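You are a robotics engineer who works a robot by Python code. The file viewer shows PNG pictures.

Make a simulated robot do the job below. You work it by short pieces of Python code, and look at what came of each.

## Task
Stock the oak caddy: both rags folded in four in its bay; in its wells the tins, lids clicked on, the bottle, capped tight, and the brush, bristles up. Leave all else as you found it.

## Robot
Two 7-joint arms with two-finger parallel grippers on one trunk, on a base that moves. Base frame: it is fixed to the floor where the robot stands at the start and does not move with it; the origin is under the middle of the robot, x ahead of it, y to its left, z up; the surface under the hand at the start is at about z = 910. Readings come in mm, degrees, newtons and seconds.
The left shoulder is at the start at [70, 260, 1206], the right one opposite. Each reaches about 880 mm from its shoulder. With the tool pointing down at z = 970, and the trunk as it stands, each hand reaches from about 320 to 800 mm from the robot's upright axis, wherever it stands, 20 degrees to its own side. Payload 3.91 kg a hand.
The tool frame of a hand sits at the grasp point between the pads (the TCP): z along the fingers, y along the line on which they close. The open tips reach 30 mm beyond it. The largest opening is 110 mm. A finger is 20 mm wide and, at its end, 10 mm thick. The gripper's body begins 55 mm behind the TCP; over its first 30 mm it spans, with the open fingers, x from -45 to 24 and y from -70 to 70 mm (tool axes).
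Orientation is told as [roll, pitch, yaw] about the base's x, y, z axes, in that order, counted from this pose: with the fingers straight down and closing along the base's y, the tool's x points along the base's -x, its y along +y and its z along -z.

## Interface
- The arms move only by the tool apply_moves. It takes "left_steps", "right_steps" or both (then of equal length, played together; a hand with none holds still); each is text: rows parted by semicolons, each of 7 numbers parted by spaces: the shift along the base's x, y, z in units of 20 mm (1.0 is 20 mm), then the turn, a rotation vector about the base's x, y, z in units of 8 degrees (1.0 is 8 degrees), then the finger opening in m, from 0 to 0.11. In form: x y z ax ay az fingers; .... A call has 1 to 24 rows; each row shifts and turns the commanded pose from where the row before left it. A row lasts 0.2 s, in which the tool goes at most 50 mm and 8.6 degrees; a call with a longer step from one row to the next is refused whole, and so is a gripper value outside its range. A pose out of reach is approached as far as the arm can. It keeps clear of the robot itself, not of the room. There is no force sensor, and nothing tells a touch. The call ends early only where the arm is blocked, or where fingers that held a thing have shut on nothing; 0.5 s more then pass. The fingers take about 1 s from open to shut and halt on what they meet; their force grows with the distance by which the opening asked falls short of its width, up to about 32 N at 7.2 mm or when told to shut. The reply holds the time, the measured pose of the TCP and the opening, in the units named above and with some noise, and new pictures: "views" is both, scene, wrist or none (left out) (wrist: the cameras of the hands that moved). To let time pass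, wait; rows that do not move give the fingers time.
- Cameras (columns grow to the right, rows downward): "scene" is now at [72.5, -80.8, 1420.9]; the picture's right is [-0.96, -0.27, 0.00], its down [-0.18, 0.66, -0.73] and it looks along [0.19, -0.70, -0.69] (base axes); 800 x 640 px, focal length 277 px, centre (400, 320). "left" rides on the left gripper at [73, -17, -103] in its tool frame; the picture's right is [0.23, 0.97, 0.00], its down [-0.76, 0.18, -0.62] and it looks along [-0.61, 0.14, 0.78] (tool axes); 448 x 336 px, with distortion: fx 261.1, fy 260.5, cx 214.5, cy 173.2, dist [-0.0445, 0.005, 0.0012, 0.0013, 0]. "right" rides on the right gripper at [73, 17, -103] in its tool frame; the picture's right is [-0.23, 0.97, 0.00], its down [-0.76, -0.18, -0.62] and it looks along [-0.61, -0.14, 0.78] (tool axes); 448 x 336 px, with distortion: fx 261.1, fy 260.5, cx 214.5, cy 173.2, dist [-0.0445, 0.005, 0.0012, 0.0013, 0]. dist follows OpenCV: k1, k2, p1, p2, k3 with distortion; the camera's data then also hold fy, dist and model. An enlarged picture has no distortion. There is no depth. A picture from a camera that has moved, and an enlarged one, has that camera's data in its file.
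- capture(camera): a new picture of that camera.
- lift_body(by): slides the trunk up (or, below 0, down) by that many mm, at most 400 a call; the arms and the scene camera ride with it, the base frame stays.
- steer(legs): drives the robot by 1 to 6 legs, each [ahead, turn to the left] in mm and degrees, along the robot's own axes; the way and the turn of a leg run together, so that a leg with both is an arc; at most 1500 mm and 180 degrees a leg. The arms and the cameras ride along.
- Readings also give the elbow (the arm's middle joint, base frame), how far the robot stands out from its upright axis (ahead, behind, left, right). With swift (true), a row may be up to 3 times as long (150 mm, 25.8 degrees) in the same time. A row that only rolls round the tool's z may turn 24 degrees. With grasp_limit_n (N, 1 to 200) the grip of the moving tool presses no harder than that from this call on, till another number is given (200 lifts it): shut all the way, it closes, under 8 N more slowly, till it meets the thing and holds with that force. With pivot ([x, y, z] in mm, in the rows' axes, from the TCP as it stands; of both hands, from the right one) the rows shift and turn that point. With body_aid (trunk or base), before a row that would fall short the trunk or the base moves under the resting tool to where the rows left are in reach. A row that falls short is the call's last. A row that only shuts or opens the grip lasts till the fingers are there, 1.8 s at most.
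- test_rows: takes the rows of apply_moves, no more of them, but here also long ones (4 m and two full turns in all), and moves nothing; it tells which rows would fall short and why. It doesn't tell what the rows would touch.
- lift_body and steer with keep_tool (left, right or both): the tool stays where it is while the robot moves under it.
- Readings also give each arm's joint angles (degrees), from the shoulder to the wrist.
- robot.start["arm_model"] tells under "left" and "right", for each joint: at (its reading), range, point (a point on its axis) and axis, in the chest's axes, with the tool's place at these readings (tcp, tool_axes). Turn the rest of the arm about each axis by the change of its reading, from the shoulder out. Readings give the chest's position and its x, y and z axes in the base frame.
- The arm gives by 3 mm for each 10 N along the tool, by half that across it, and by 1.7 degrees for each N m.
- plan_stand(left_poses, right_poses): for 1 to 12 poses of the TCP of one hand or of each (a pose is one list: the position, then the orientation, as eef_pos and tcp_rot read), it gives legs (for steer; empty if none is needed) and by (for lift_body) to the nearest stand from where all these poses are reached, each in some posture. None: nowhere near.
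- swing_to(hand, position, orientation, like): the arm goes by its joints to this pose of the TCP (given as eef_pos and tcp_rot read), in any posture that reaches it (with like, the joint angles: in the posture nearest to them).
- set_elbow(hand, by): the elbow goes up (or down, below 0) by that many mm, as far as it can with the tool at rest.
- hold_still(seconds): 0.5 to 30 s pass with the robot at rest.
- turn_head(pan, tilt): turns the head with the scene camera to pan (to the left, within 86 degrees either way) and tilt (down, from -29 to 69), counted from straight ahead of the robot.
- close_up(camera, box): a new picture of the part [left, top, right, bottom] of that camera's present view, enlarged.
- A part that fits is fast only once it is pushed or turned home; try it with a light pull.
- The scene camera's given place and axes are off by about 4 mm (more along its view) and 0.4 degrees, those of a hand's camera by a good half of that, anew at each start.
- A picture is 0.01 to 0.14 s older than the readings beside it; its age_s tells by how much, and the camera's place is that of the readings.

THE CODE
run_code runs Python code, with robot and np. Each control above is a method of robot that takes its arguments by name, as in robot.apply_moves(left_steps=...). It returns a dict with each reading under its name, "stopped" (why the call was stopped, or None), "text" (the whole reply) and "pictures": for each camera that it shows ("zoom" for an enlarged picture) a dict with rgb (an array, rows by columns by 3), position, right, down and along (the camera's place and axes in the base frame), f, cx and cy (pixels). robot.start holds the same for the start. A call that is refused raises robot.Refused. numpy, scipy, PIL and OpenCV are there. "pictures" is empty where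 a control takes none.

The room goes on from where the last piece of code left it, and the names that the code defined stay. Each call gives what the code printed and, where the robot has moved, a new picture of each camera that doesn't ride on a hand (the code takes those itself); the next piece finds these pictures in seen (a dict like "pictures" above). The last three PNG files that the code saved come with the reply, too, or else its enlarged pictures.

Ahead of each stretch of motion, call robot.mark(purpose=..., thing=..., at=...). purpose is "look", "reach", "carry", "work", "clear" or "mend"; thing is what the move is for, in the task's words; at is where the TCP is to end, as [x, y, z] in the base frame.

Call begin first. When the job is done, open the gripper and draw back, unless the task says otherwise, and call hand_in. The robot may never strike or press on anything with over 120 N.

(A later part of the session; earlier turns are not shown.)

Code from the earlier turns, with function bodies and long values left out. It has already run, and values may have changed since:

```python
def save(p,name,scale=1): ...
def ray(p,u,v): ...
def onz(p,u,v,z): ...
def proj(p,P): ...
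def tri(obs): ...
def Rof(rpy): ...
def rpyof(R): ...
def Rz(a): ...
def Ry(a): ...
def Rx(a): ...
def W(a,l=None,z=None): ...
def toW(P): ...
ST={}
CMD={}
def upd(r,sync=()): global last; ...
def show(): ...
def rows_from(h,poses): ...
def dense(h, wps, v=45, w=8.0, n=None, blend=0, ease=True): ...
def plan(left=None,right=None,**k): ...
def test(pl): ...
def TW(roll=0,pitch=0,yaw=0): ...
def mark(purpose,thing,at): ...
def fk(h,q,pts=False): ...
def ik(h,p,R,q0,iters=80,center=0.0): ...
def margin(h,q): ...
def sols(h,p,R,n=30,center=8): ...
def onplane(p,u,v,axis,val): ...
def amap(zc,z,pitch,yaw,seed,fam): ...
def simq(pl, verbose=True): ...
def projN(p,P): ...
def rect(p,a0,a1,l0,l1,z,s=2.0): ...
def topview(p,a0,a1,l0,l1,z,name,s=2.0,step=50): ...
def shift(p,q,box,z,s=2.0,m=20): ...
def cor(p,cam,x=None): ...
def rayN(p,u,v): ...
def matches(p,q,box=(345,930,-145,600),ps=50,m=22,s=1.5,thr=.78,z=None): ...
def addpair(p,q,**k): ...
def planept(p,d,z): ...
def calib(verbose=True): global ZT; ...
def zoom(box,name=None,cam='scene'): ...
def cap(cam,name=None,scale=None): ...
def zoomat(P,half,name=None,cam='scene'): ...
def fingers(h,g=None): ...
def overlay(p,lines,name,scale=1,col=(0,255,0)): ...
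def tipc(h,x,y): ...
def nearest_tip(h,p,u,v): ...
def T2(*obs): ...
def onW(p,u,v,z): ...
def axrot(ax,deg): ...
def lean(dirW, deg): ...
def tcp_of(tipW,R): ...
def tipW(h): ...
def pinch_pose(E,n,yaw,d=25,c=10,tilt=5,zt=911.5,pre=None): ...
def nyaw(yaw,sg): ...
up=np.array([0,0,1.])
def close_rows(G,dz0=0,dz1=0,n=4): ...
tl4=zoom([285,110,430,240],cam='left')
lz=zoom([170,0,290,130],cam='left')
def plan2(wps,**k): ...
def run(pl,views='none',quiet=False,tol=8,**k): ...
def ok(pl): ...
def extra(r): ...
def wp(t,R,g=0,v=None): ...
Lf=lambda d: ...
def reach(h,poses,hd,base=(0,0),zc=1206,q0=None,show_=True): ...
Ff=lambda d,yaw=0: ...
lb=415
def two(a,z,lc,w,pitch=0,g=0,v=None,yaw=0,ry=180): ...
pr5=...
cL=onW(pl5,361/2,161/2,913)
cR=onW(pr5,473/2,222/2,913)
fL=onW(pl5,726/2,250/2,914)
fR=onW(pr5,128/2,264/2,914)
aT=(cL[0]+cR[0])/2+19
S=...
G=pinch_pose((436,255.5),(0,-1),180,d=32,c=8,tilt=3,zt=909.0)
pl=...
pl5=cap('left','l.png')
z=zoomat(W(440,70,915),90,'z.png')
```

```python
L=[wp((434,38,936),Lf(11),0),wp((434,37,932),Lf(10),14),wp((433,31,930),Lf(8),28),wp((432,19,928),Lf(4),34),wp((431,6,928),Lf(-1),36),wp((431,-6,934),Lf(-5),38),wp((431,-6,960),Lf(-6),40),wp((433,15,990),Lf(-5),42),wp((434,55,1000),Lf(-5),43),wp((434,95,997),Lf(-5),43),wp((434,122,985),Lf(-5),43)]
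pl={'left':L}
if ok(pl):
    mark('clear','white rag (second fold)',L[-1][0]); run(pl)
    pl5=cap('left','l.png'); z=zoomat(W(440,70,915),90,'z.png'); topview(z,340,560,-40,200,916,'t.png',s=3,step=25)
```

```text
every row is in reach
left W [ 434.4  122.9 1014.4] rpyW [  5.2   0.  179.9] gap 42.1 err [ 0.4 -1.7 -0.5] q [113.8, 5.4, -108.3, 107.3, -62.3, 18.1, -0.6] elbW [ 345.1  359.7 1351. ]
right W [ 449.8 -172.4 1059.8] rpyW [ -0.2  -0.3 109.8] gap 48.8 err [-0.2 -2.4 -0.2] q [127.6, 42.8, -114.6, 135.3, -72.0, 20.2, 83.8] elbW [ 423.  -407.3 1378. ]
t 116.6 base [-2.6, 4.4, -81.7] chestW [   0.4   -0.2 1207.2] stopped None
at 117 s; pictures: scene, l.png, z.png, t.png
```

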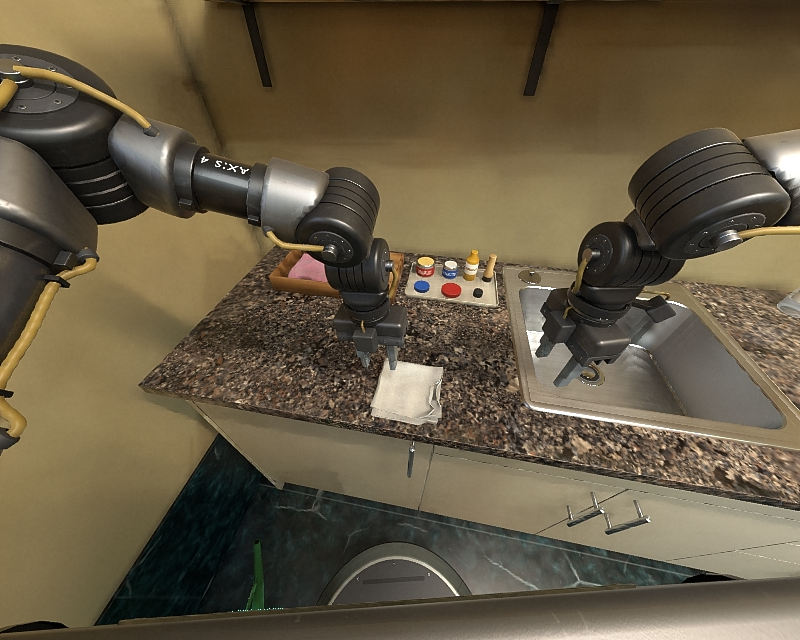

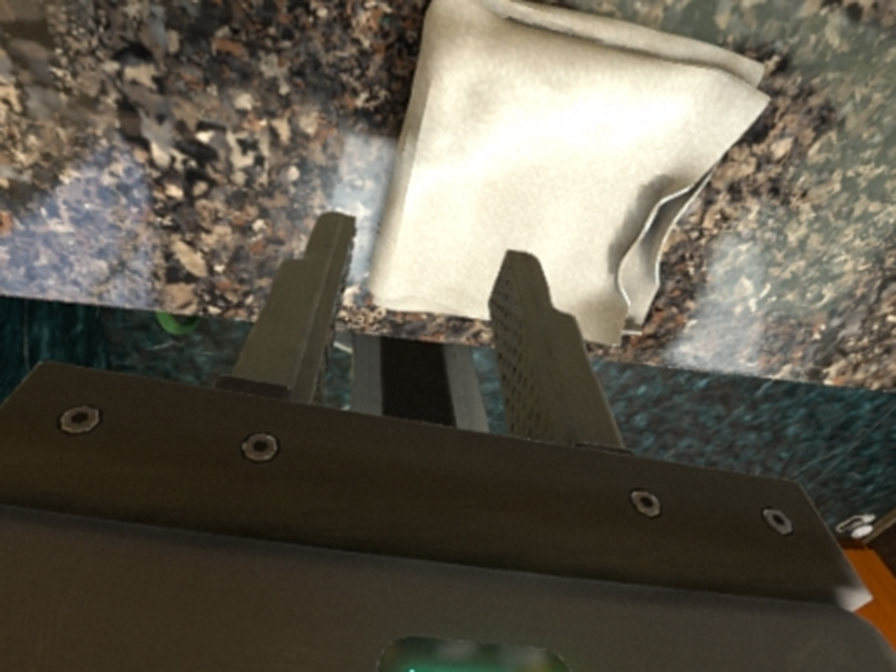

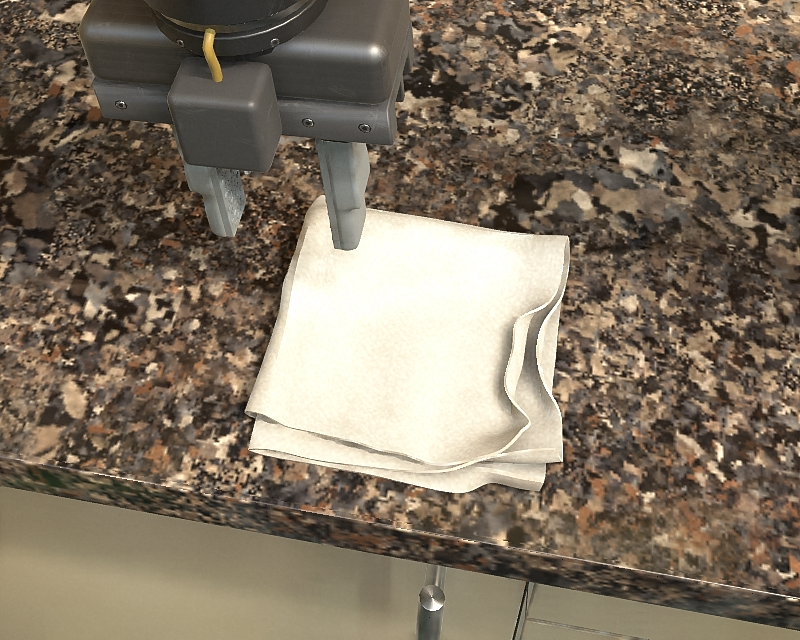

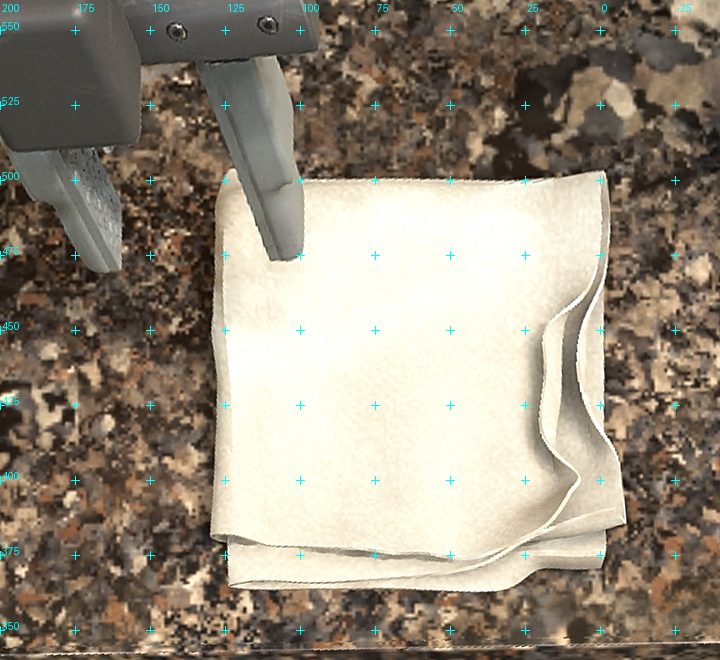

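```python
G=pinch_pose((435,129),(0,-1),180,d=35,c=8,tilt=6,zt=910.3)
G['p1']=G['p0']+(G['p1']-G['p0'])*0.4
pl=plan(left=[(G['p0']+up*18,G['R'],G['g']),(G['p0'],None,None,10)],v=30)
if ok(pl):
    mark('reach','white rag (folded)',G['p0']); run(pl); print(tipW('left'))
    run({'left':close_rows(G,0,0.5)}); print(tipW('left'))
    cap('left','l.png'); z=zoomat(W(440,90,920),70,'z.png')
```

```text
every row is in reach
left W [435.4 117.2 943. ] rpyW [  5.7   0.2 179.9] gap 42.1 err [ 0.4 -1.5  2.9] q [106.3, 3.2, -113.2, 105.6, -58.6, 10.0, -1.6] elbW [ 364.1  350.5 1301. ]
right W [ 449.4 -172.  1060.2] rpyW [ -0.2  -0.2 109.8] gap 48.8 err [-0.6 -2.   0.2] q [127.7, 42.8, -114.5, 135.2, -72.1, 20.4, 83.8] elbW [ 422.  -407.4 1378. ]
t 117.8 base [-2.6, 4.4, -81.7] chestW [  -0.2    0.1 1206.4] stopped None
[435.5 114.2 913.1]
left W [435.5 109.2 943.9] rpyW [  6.2   0.3 180. ] gap 3.1 err [ 0.5 -1.6  3.5] q [106.2, 2.6, -112.7, 105.3, -58.5, 9.9, -1.0] elbW [ 365.6  345.6 1300. ]
right W [ 449.1 -172.2 1060.1] rpyW [ -0.2  -0.2 109.8] gap 48.8 err [-0.9 -2.2  0.1] q [127.7, 42.8, -114.5, 135.2, -72.1, 20.4, 83.8] elbW [ 422.  -407.4 1378. ]
t 119.4 base [-2.6, 4.4, -81.7] chestW [  -0.4    0.1 1206.2] stopped None
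[435.7 106.  914.1]
at 119 s; pictures: scene, l.png, z.png
```

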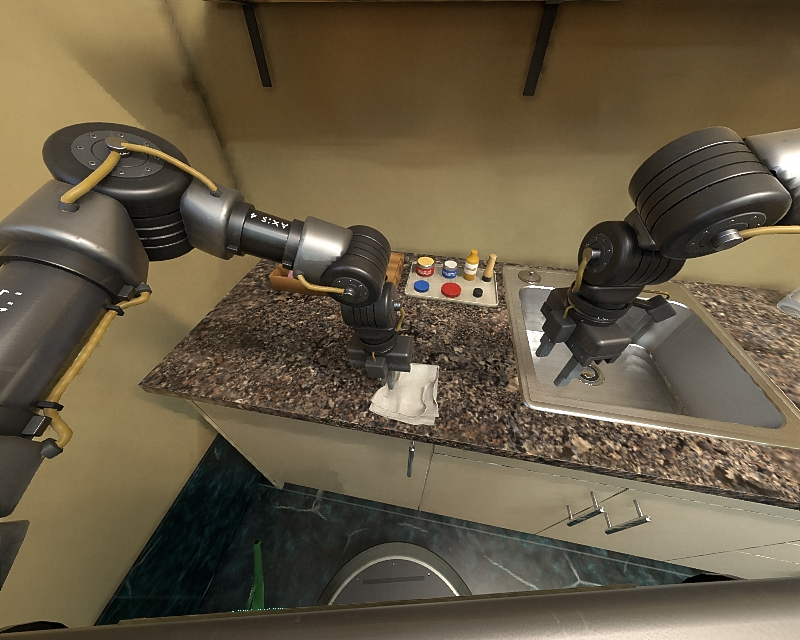

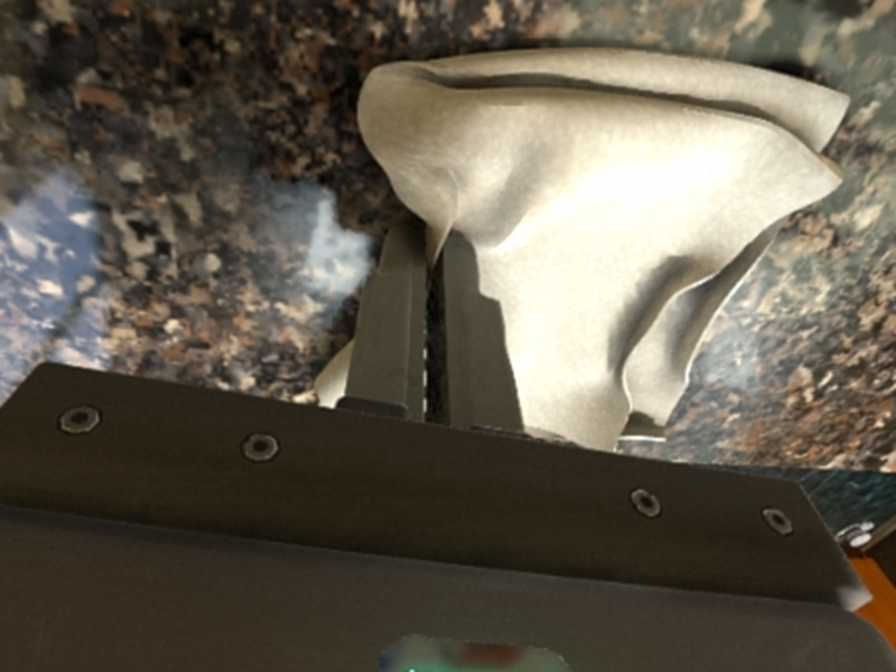

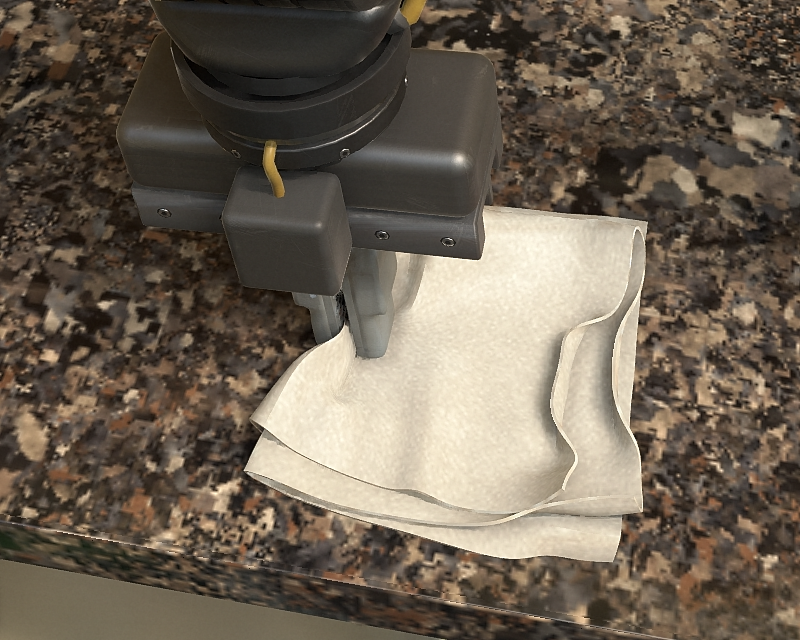

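```python
Rg=CMD['left']['R']
L=[wp((435,107,915),Rg,14),wp((435,107,920),Rg,30),wp((435,108,928),Rg,46),wp((435,109,934),Rg,60),wp((435,109,934),Rg,60)]
mark('mend','white rag (folded)',L[-1][0]); run({'left':L})
pl5=cap('left','l.png'); z=zoomat(W(440,70,915),90,'z.png'); topview(pl5,340,560,-40,200,916,'t.png',s=3,step=25)
```

```text
left W [435.4 110.9 964.4] rpyW [  5.9   0.  180. ] gap 60.1 err [ 0.4 -1.2  0.6] q [108.3, 3.1, -111.2, 105.8, -59.8, 12.4, -0.5] elbW [ 361.4  348.2 1315. ]
right W [ 449.7 -172.1 1060. ] rpyW [ -0.2  -0.2 109.8] gap 48.8 err [-0.3 -2.1  0. ] q [127.7, 42.8, -114.5, 135.2, -72.1, 20.4, 83.8] elbW [ 422.  -407.4 1378. ]
t 120.7 base [-2.6, 4.4, -81.7] chestW [   0.2    0.  1206.2] stopped None
at 121 s; pictures: scene, l.png, z.png, t.png
```

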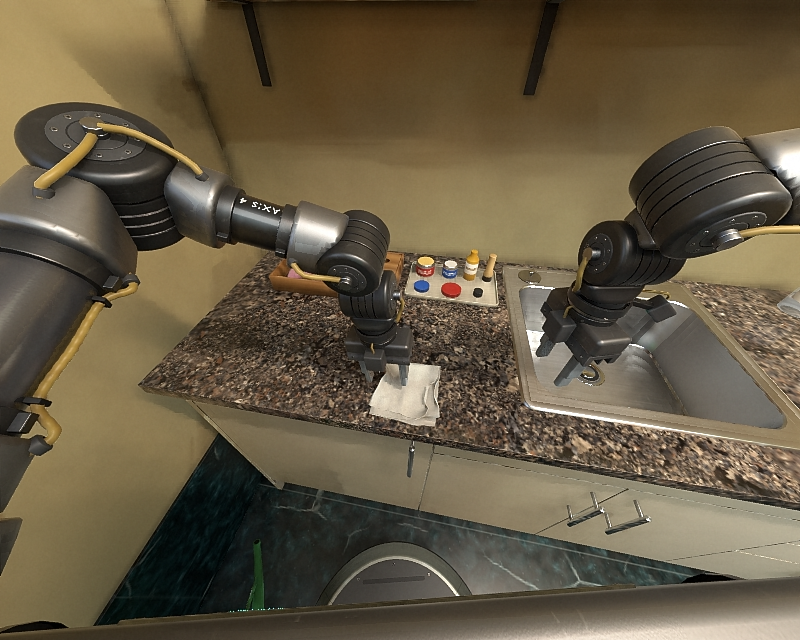

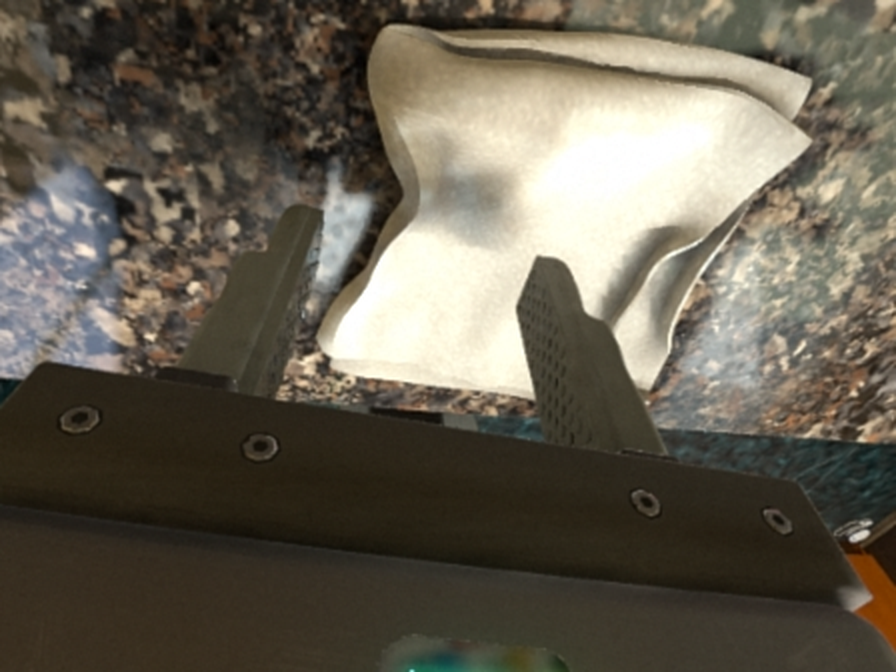

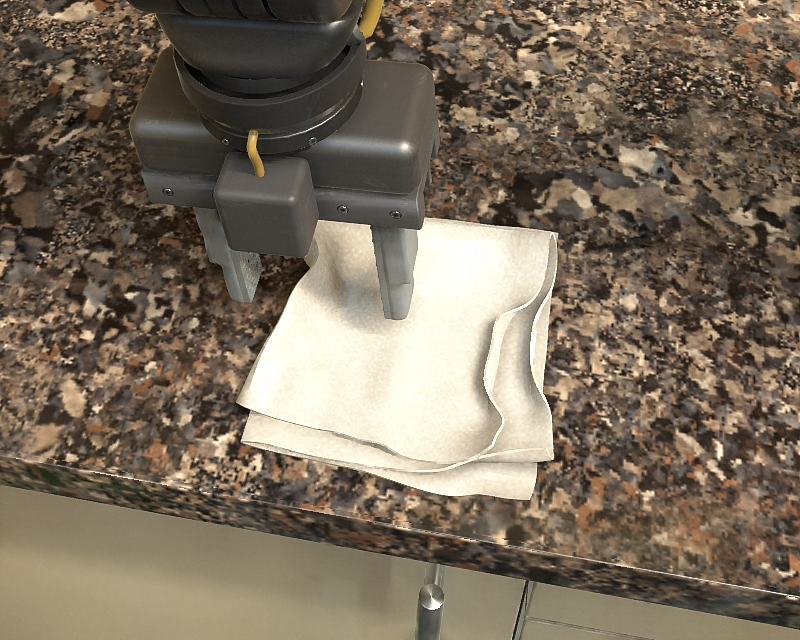

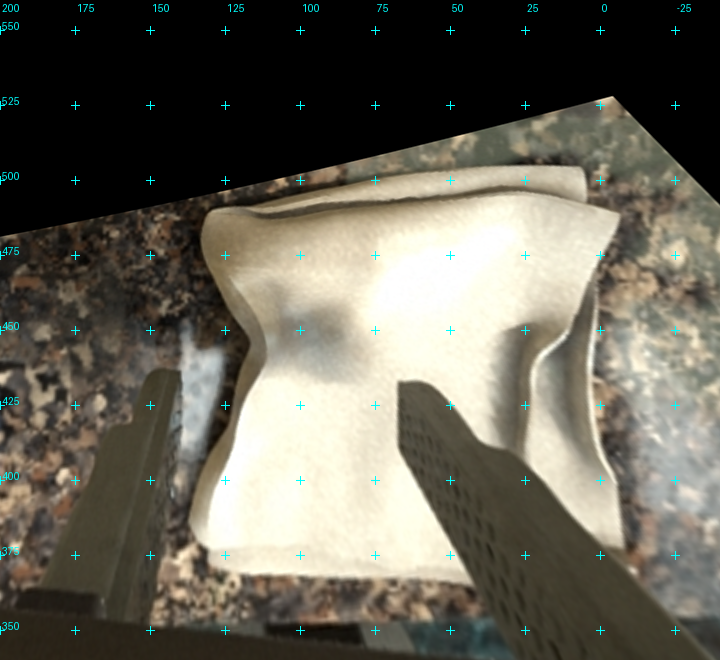

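```python
import datetime; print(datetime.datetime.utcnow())
r=robot.capture(camera='left'); upd(r); show(); print(tipW('left'))
lz=zoom([150,0,310,200],cam='left'); save(lz,'l.png',2)
z=zoomat(W(435,100,918),45,'z.png')
```

```text
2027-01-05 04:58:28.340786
Traceback (most recent call last):
  File "code65", line 3, in <module>
    r=robot.capture(camera='left'); upd(r); show(); print(tipW('left'))
                                    ~~~^^^
  File "code5", line 19, in upd
    ST[h]=dict(p=np.array(r[h+'_eef_pos']),R=Rof(r[h+'_tcp_rot']),g=r[h+'_finger_gap'],q=r[h+'_joint angles'],e=np.array(r[h+'_elbow']))
                          ~^^^^^^^^^^^^^^
KeyError: 'left_eef_pos'
at 121 s; pictures: none, as the robot has not moved
```

```python
print(r.keys()); print(tipW('left'),ST['left']['g'],toW(CMD['left']['p']),CMD['left']['g'])
lz=zoom([150,0,310,200],cam='left'); save(lz,'l.png',2)
z=zoomat(W(435,100,918),45,'z.png')
```

```text
dict_keys(['stopped', 'text', 'taken', 'pictures'])
[435.4 107.9 934.6] 60.1 [435.  112.1 963.8] 60
at 121 s; pictures: l.png, z.png
```

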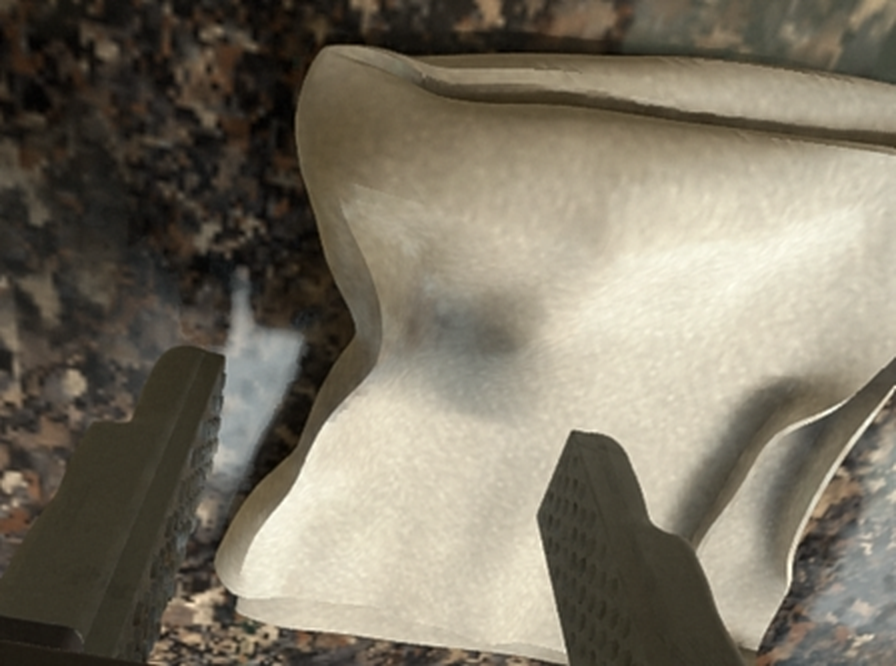

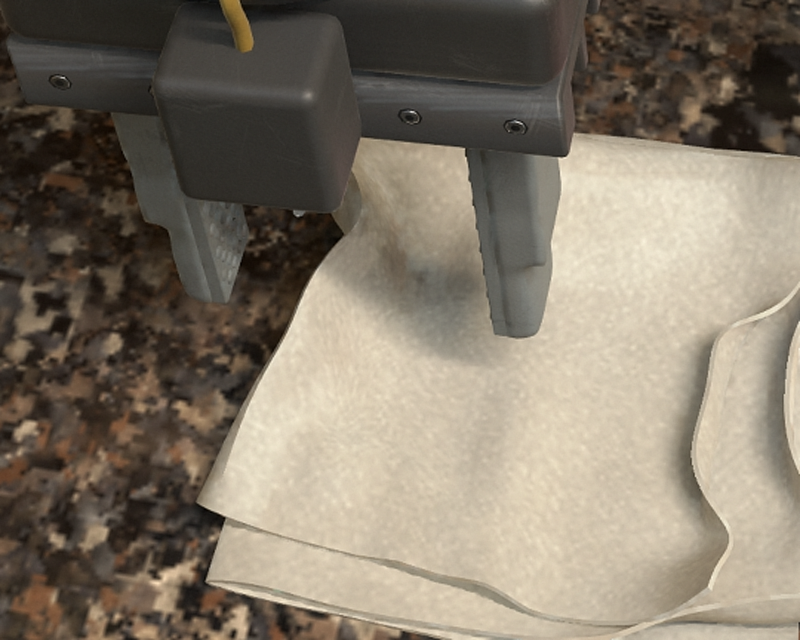

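```python
G=pinch_pose((433,122),(0,-1),180,d=48,c=12,tilt=5,zt=909.0)
G['p1']=G['p0']+(G['p1']-G['p0'])*0.25
pl=plan(left=[(G['p0']+up*10,G['R'],G['g']),(G['p0'],None,None,8)],v=15)
if ok(pl):
    mark('mend','white rag (folded)',G['p0']); run(pl); print(tipW('left'))
    run({'left':close_rows(G,0,0.5,n=5)}); print(tipW('left'))
    cap('left','l.png'); z=zoomat(W(440,90,920),70,'z.png')
```

```text
every row is in reach
left W [432.8 105.1 943.1] rpyW [   4.6    0.2 -179.9] gap 59.9 err [-0.2 -1.5  4.2] q [106.2, 1.0, -112.4, 104.9, -60.0, 10.0, 0.1] elbW [ 367.5  335.8 1301. ]
right W [ 449.1 -172.4 1060. ] rpyW [ -0.2  -0.2 109.8] gap 48.8 err [-0.9 -2.4  0. ] q [127.7, 42.8, -114.6, 135.2, -72.1, 20.3, 83.8] elbW [ 423.  -407.3 1378. ]
t 121.9 base [-2.6, 4.4, -81.7] chestW [  -0.4   -0.2 1206.4] stopped None
[432.9 102.7 913.2]
left W [433.2  98.8 942.4] rpyW [   5.1    0.3 -179.7] gap 6.8 err [ 0.2 -0.8  3.2] q [105.9, 0.5, -112.0, 104.4, -59.9, 9.8, 0.5] elbW [ 368.8  332.9 1299. ]
right W [ 449.2 -172.1 1060.2] rpyW [ -0.2  -0.2 109.8] gap 48.8 err [-0.8 -2.1  0.2] q [127.7, 42.8, -114.5, 135.2, -72.1, 20.4, 83.8] elbW [ 422.  -407.4 1378. ]
t 123.4 base [-2.6, 4.4, -81.7] chestW [  -0.4   -0.  1206.2] stopped None
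[433.4  96.1 912.5]
at 124 s; pictures: scene, l.png, z.png
```

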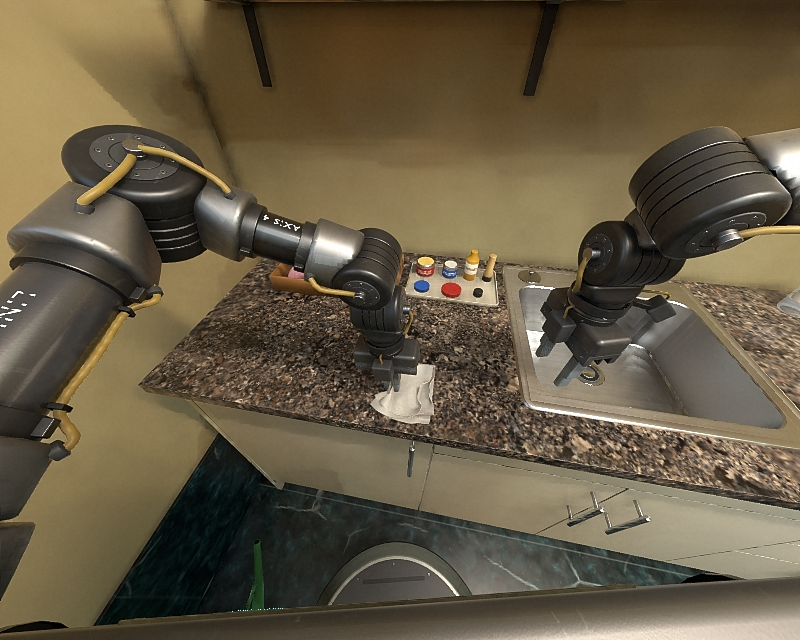

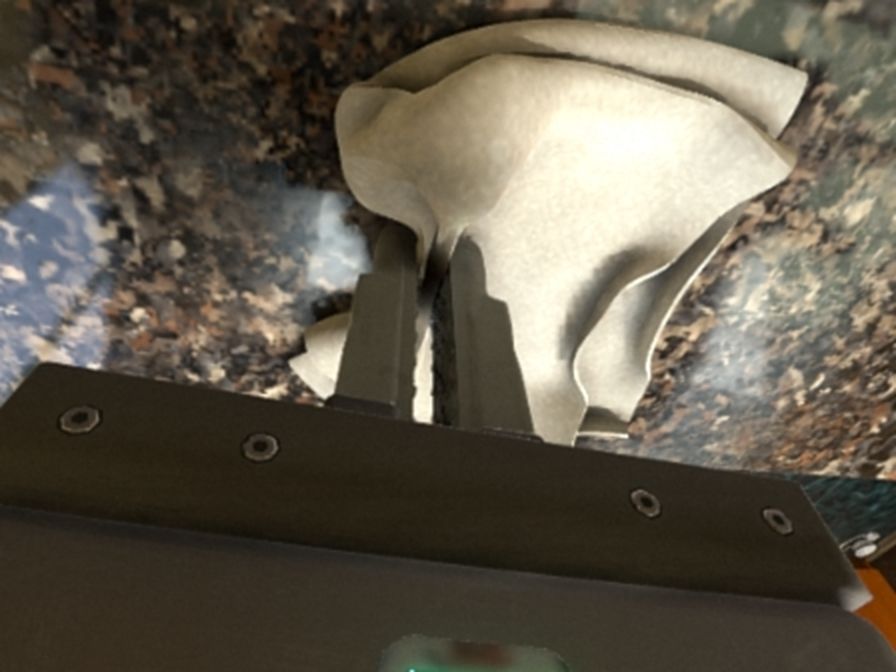

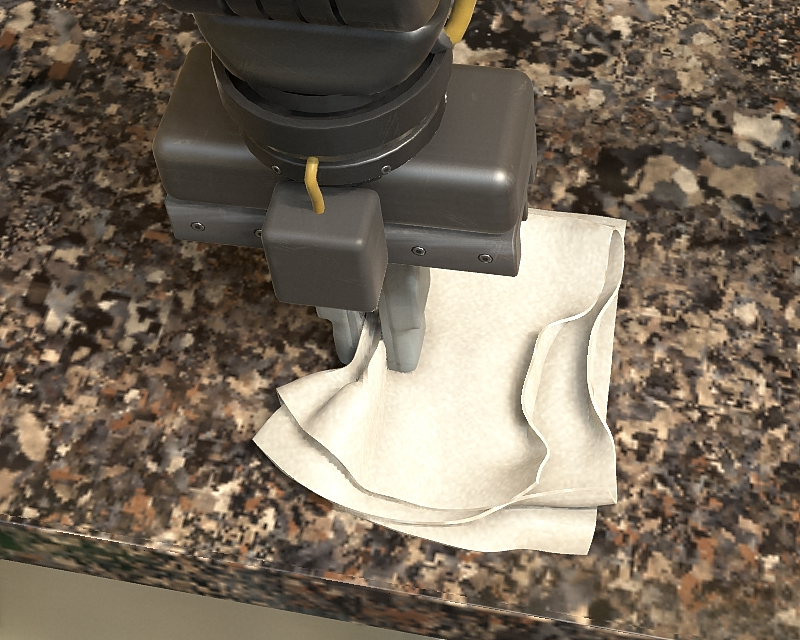

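```python
pl=plan(left=[wp((434,93,960),Lf(-5)),wp((450,112,1035),lean((1,0),4)@TW(0,0,195)),wp((610,320,1085),Ff(30,-25)),wp((835,415,1065),Ff(58))],v=35,blend=1.5)
print(len(pl['left']))
if ok(pl):
    mark('carry','white rag',pl['left'][-1][0]); run(pl)
    pl5=cap('left','l.png'); z=zoomat(W(800,414,990),70,'z.png')
```

```text
19
every row is in reach
left W [ 809.6  413.3 1081.2] rpyW [ 57.8   0.1 -90. ] gap 5.2 err [ 0.1 -1.7  0.3] q [96.7, 15.1, -108.9, 41.2, -27.8, -0.9, 20.8] elbW [ 349.7  426.5 1240. ]
right W [ 449.7 -172.2 1059.9] rpyW [ -0.2  -0.2 109.8] gap 48.8 err [-0.3 -2.2 -0.1] q [127.7, 42.8, -114.5, 135.2, -72.1, 20.4, 83.8] elbW [ 422.  -407.4 1378. ]
t 128.4 base [-2.6, 4.4, -81.7] chestW [   0.2   -0.2 1206.3] stopped None
at 129 s; pictures: scene, l.png, z.png
```

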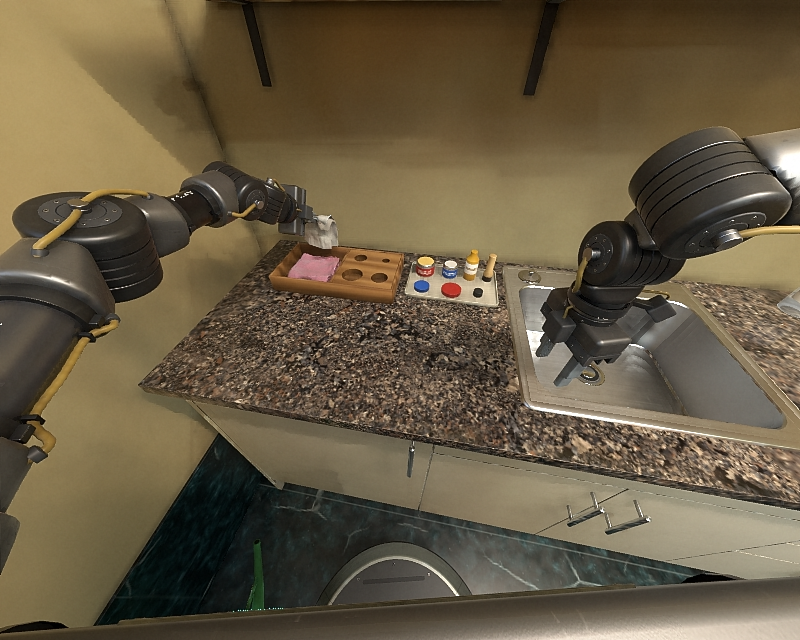

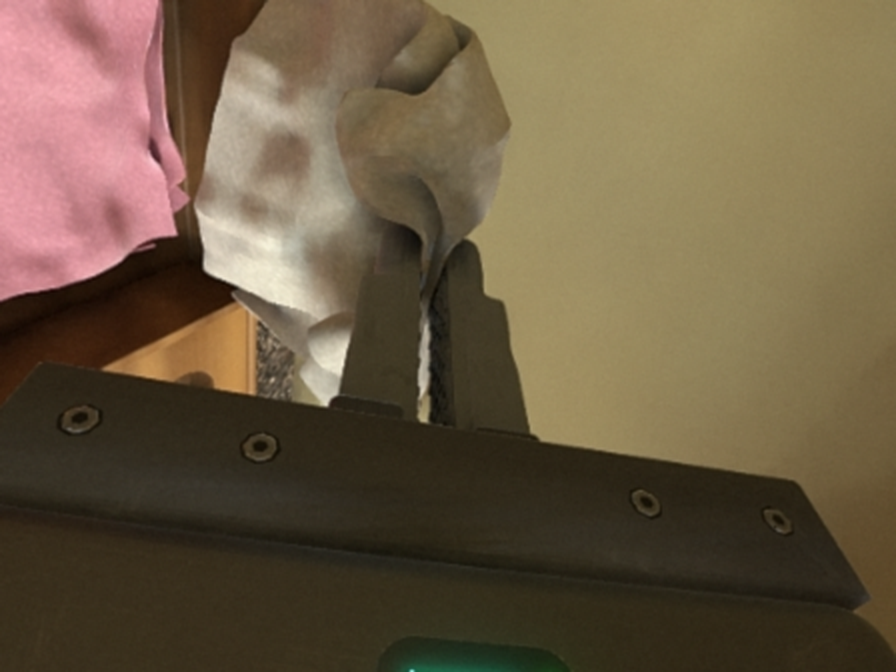

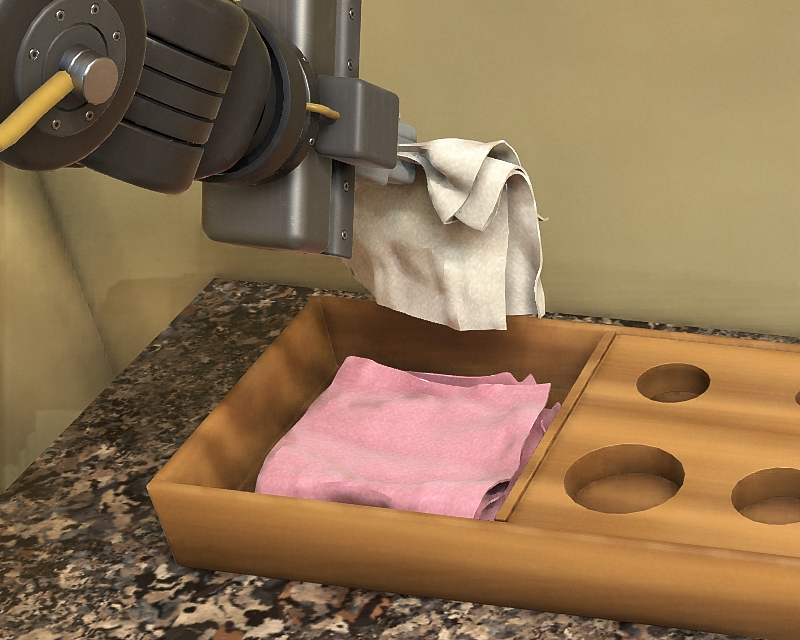

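```python
print(T2((z,507,329),(pl5,204/2,268/2)),T2((z,543,316),(pl5,232/2,293/2)))
for l in(348,356): print(onplane(z,507,329,1,l),onplane(z,543,316,1,l))
print('pink far',onW(pl5,175/2,235/2,924),onW(pl5,160/2,20/2,924))
pl=plan(left=[wp((842,lb+1,1030),Ff(60)),wp((840,lb+1,1000),Ff(59)),wp((812,lb+1,990),Ff(52)),wp((780,lb+1,968),Ff(40)),wp((758,lb+1,938),Ff(28))],v=18,w=6,blend=.7)
print(len(pl['left'])); ok(pl)
```

```text
(array([827. , 369. , 976.5]), array([1., 1.])) (array([839., 353., 979.]), array([1.4, 1.4]))
[ 785.4  348.  1003.7] [829.6 348.  986.2]
[801.7 356.  993.4] [847.1 356.  975.6]
pink far [851.4 352.1 924. ] [850.7 443.7 924. ]
11
every row is in reach
at 129 s; pictures: scene
```

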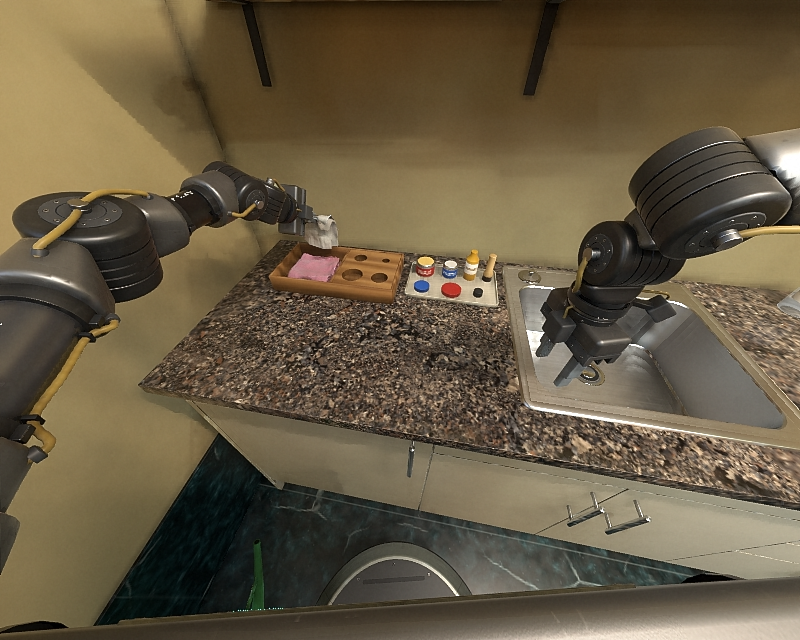

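```python
pl=plan(left=[wp((851,lb+1,1035),Ff(62)),wp((850,lb+1,1009),Ff(62)),wp((822,lb+1,1001),Ff(54)),wp((785,lb+1,973),Ff(41)),wp((759,lb+1,939),Ff(28))],v=18,w=6,blend=.7)
if ok(pl):
    mark('carry','white rag',pl['left'][-1][0]); run(pl)
    pl5=cap('left','l.png'); z=zoomat(W(780,414,940),60,'z.png')
```

```text
every row is in reach
left W [745.2 415.  965.6] rpyW [ 28.   -0.1 -90. ] gap 4.9 err [ 0.2 -1.   0.1] q [91.4, 0.4, -131.1, 14.4, -45.4, 33.1, 24.3] elbW [ 379.2  339.9 1195. ]
right W [ 449.8 -171.9 1059.9] rpyW [ -0.2  -0.2 109.8] gap 48.8 err [-0.2 -1.9 -0.1] q [127.7, 42.8, -114.6, 135.2, -72.1, 20.4, 83.8] elbW [ 422.  -407.4 1378. ]
t 131.9 base [-2.6, 4.4, -81.7] chestW [   0.4    0.3 1206.4] stopped None
at 132 s; pictures: scene, l.png, z.png
```

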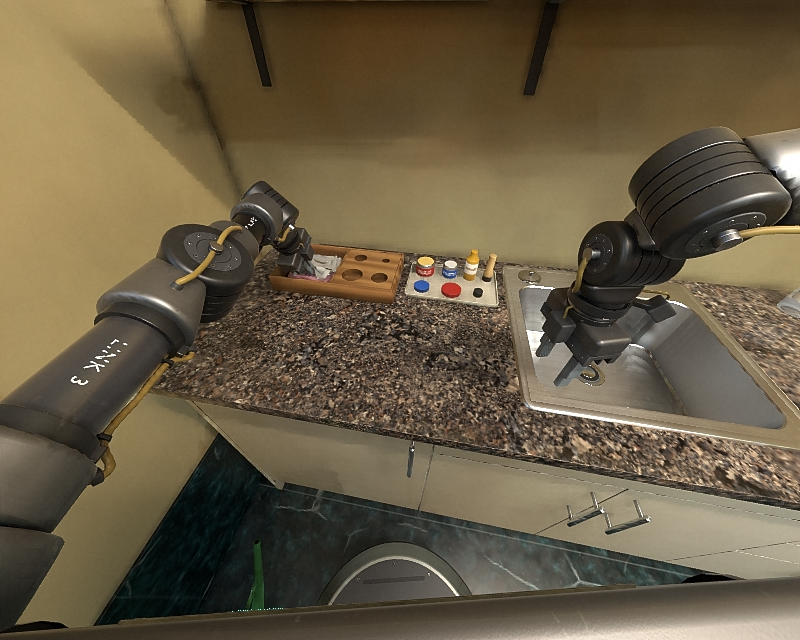

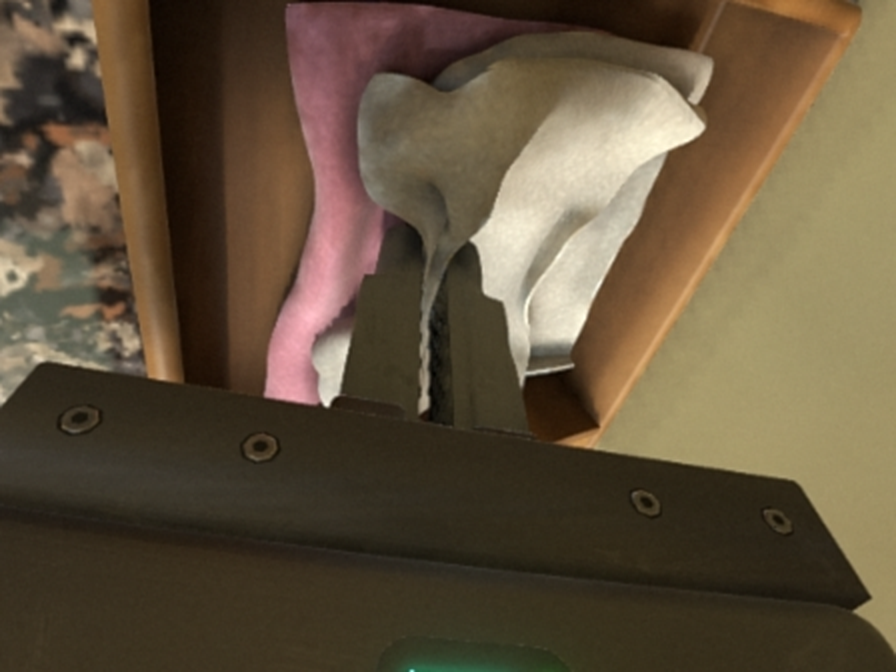

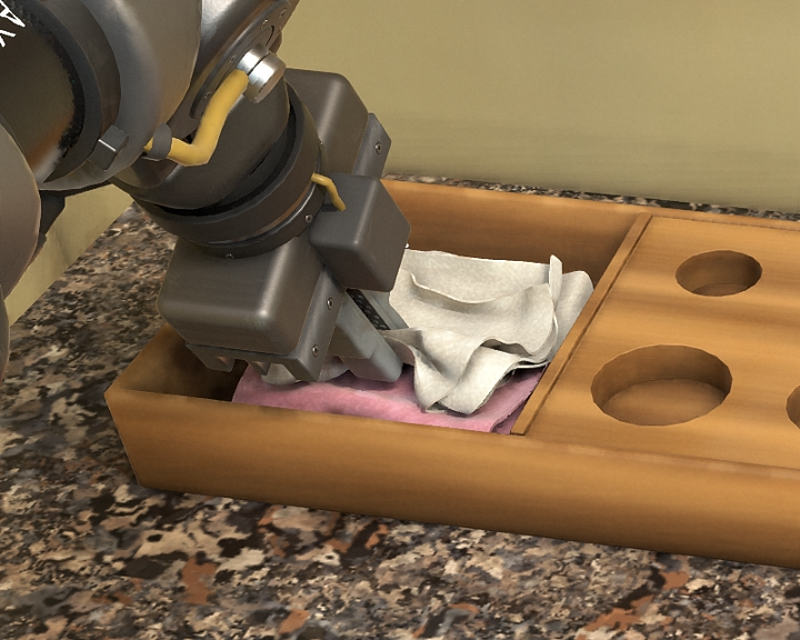

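```python
l_=lb+1
L=[wp((754,l_,939),Ff(27),0),wp((752,l_,940),Ff(27),16),wp((750,l_,941),Ff(26),28),wp((744,l_,941),Ff(25),30),wp((738,l_,943),Ff(24),30),wp((733,l_,952),Ff(24),30),wp((726,l_,972),Ff(24),32),wp((712,l_,998),Ff(24),34)]
mark('clear','white rag',L[-1][0])
if ok({'left':L}):
    r=run({'left':L})
    pl5=cap('left','l.png'); z=zoomat(W(780,414,935),50,'z.png')
```

```text
every row is in reach
left W [ 699.5  414.4 1026.6] rpyW [ 24.2  -0.1 -89.9] gap 35.1 err [-0.3 -1.6  1.2] q [101.5, 13.1, -112.1, 41.3, -61.3, 14.9, 21.0] elbW [ 351.   413.5 1270. ]
right W [ 449.4 -171.9 1060.1] rpyW [ -0.2  -0.2 109.8] gap 48.8 err [-0.6 -1.9  0.1] q [127.6, 42.8, -114.6, 135.2, -72.1, 20.3, 83.8] elbW [ 423.  -407.3 1378. ]
t 134.6 base [-2.6, 4.4, -81.7] chestW [  -0.     0.3 1206.8] stopped None
at 135 s; pictures: scene, l.png, z.png
```

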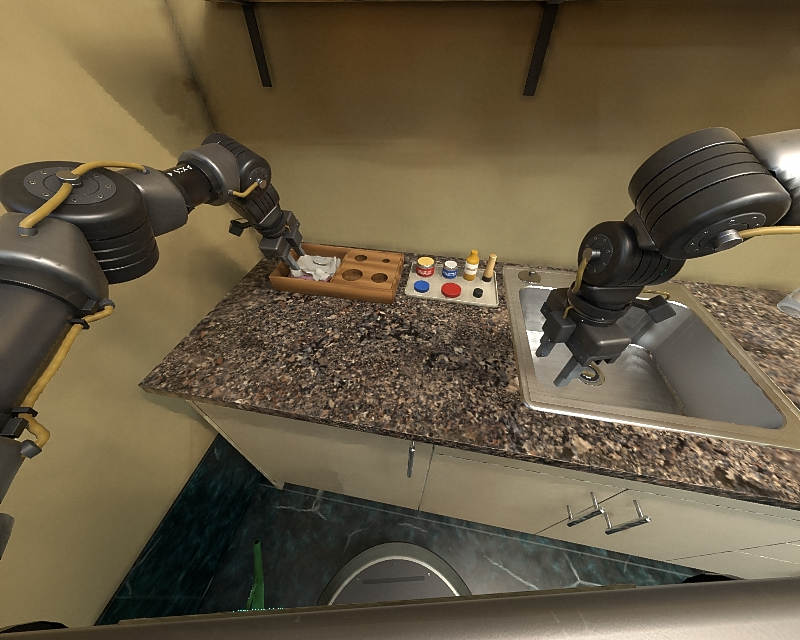

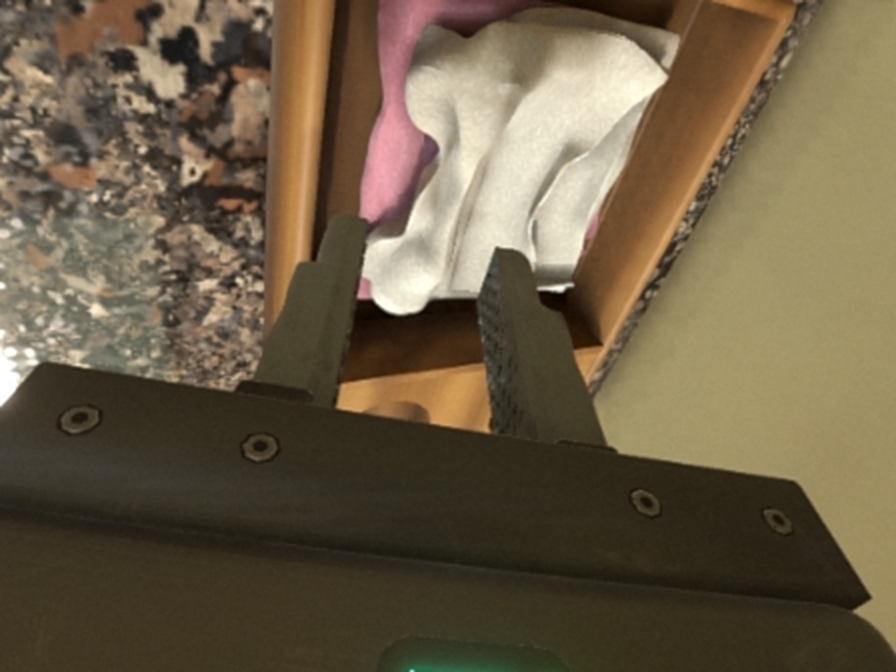

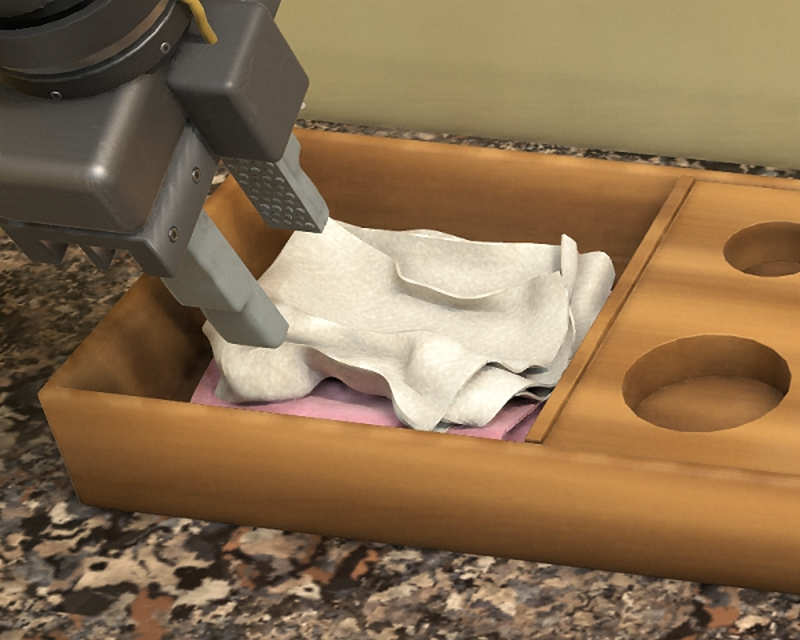

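```python
lz=zoom([160,0,370,165],cam='left'); save(lz,'l.png',2)
z=zoomat(W(770,405,935),33,'z.png')
topview(pl5,680,880,320,510,935,'t.png',s=4,step=25)
```

```text
at 135 s; pictures: l.png, z.png, t.png
```

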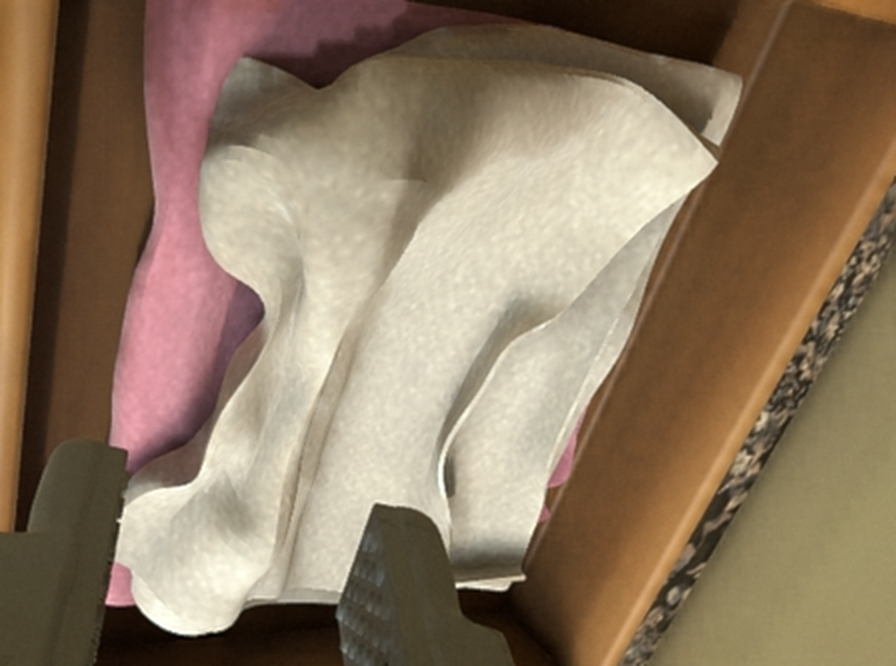

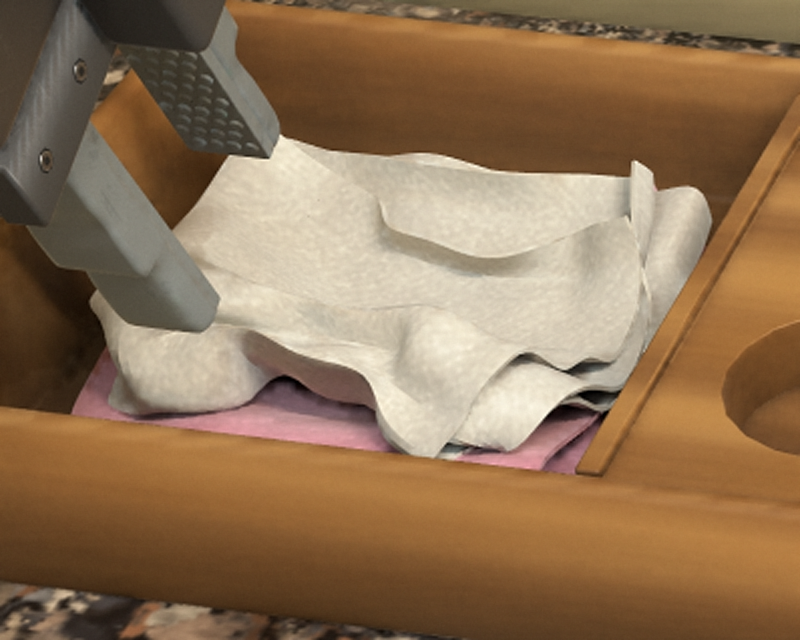

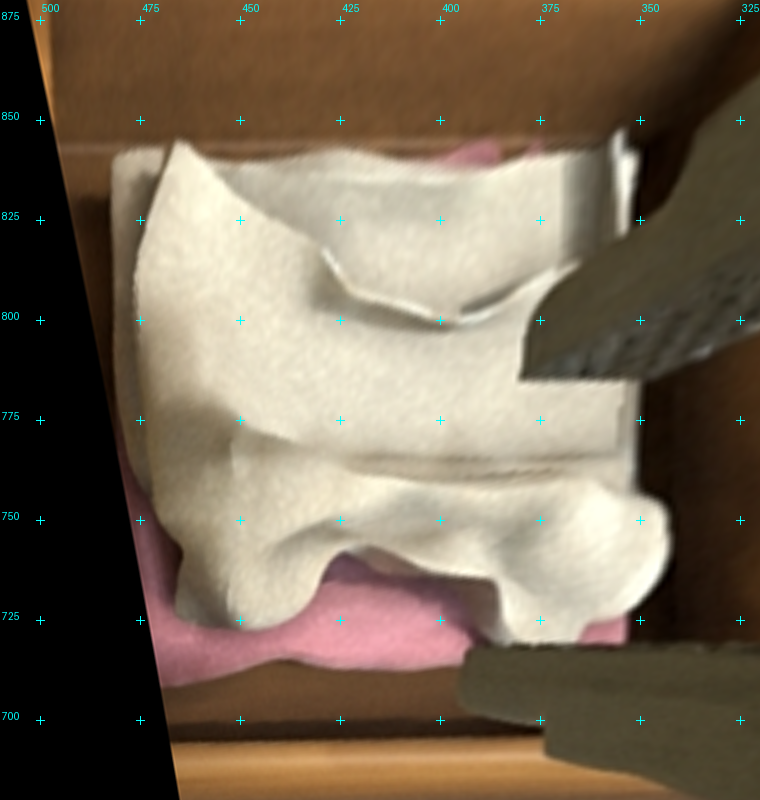

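```python
zw3=z; lz3=lz
print('top far-left',T2((z,280,135),(lz,718/2,157/2)),'kink',T2((z,380,205),(lz,545/2,322/2)),'2nd corner',T2((z,634,160),(lz,524/2,577/2)),'nearL',T2((z,92,300),(lz,243/2,58/2)))
tl4=cor(tl4,'left'); save(tl4,'l.png',2)
zt3=zoom([395,228,515,324],'zt.png')
zd=zoom([330,400,530,560],'zd.png')
```

```text
top far-left (array([836.3, 467.9, 941.2]), array([0.4, 0.4])) kink (array([810.7, 429.3, 939.8]), array([0.4, 0.4])) 2nd corner (array([830. , 366.1, 949.6]), array([0.4, 0.4])) nearL (array([722. , 464.6, 958.6]), array([7.5, 7.5]))
at 135 s; pictures: l.png, zt.png, zd.png
```

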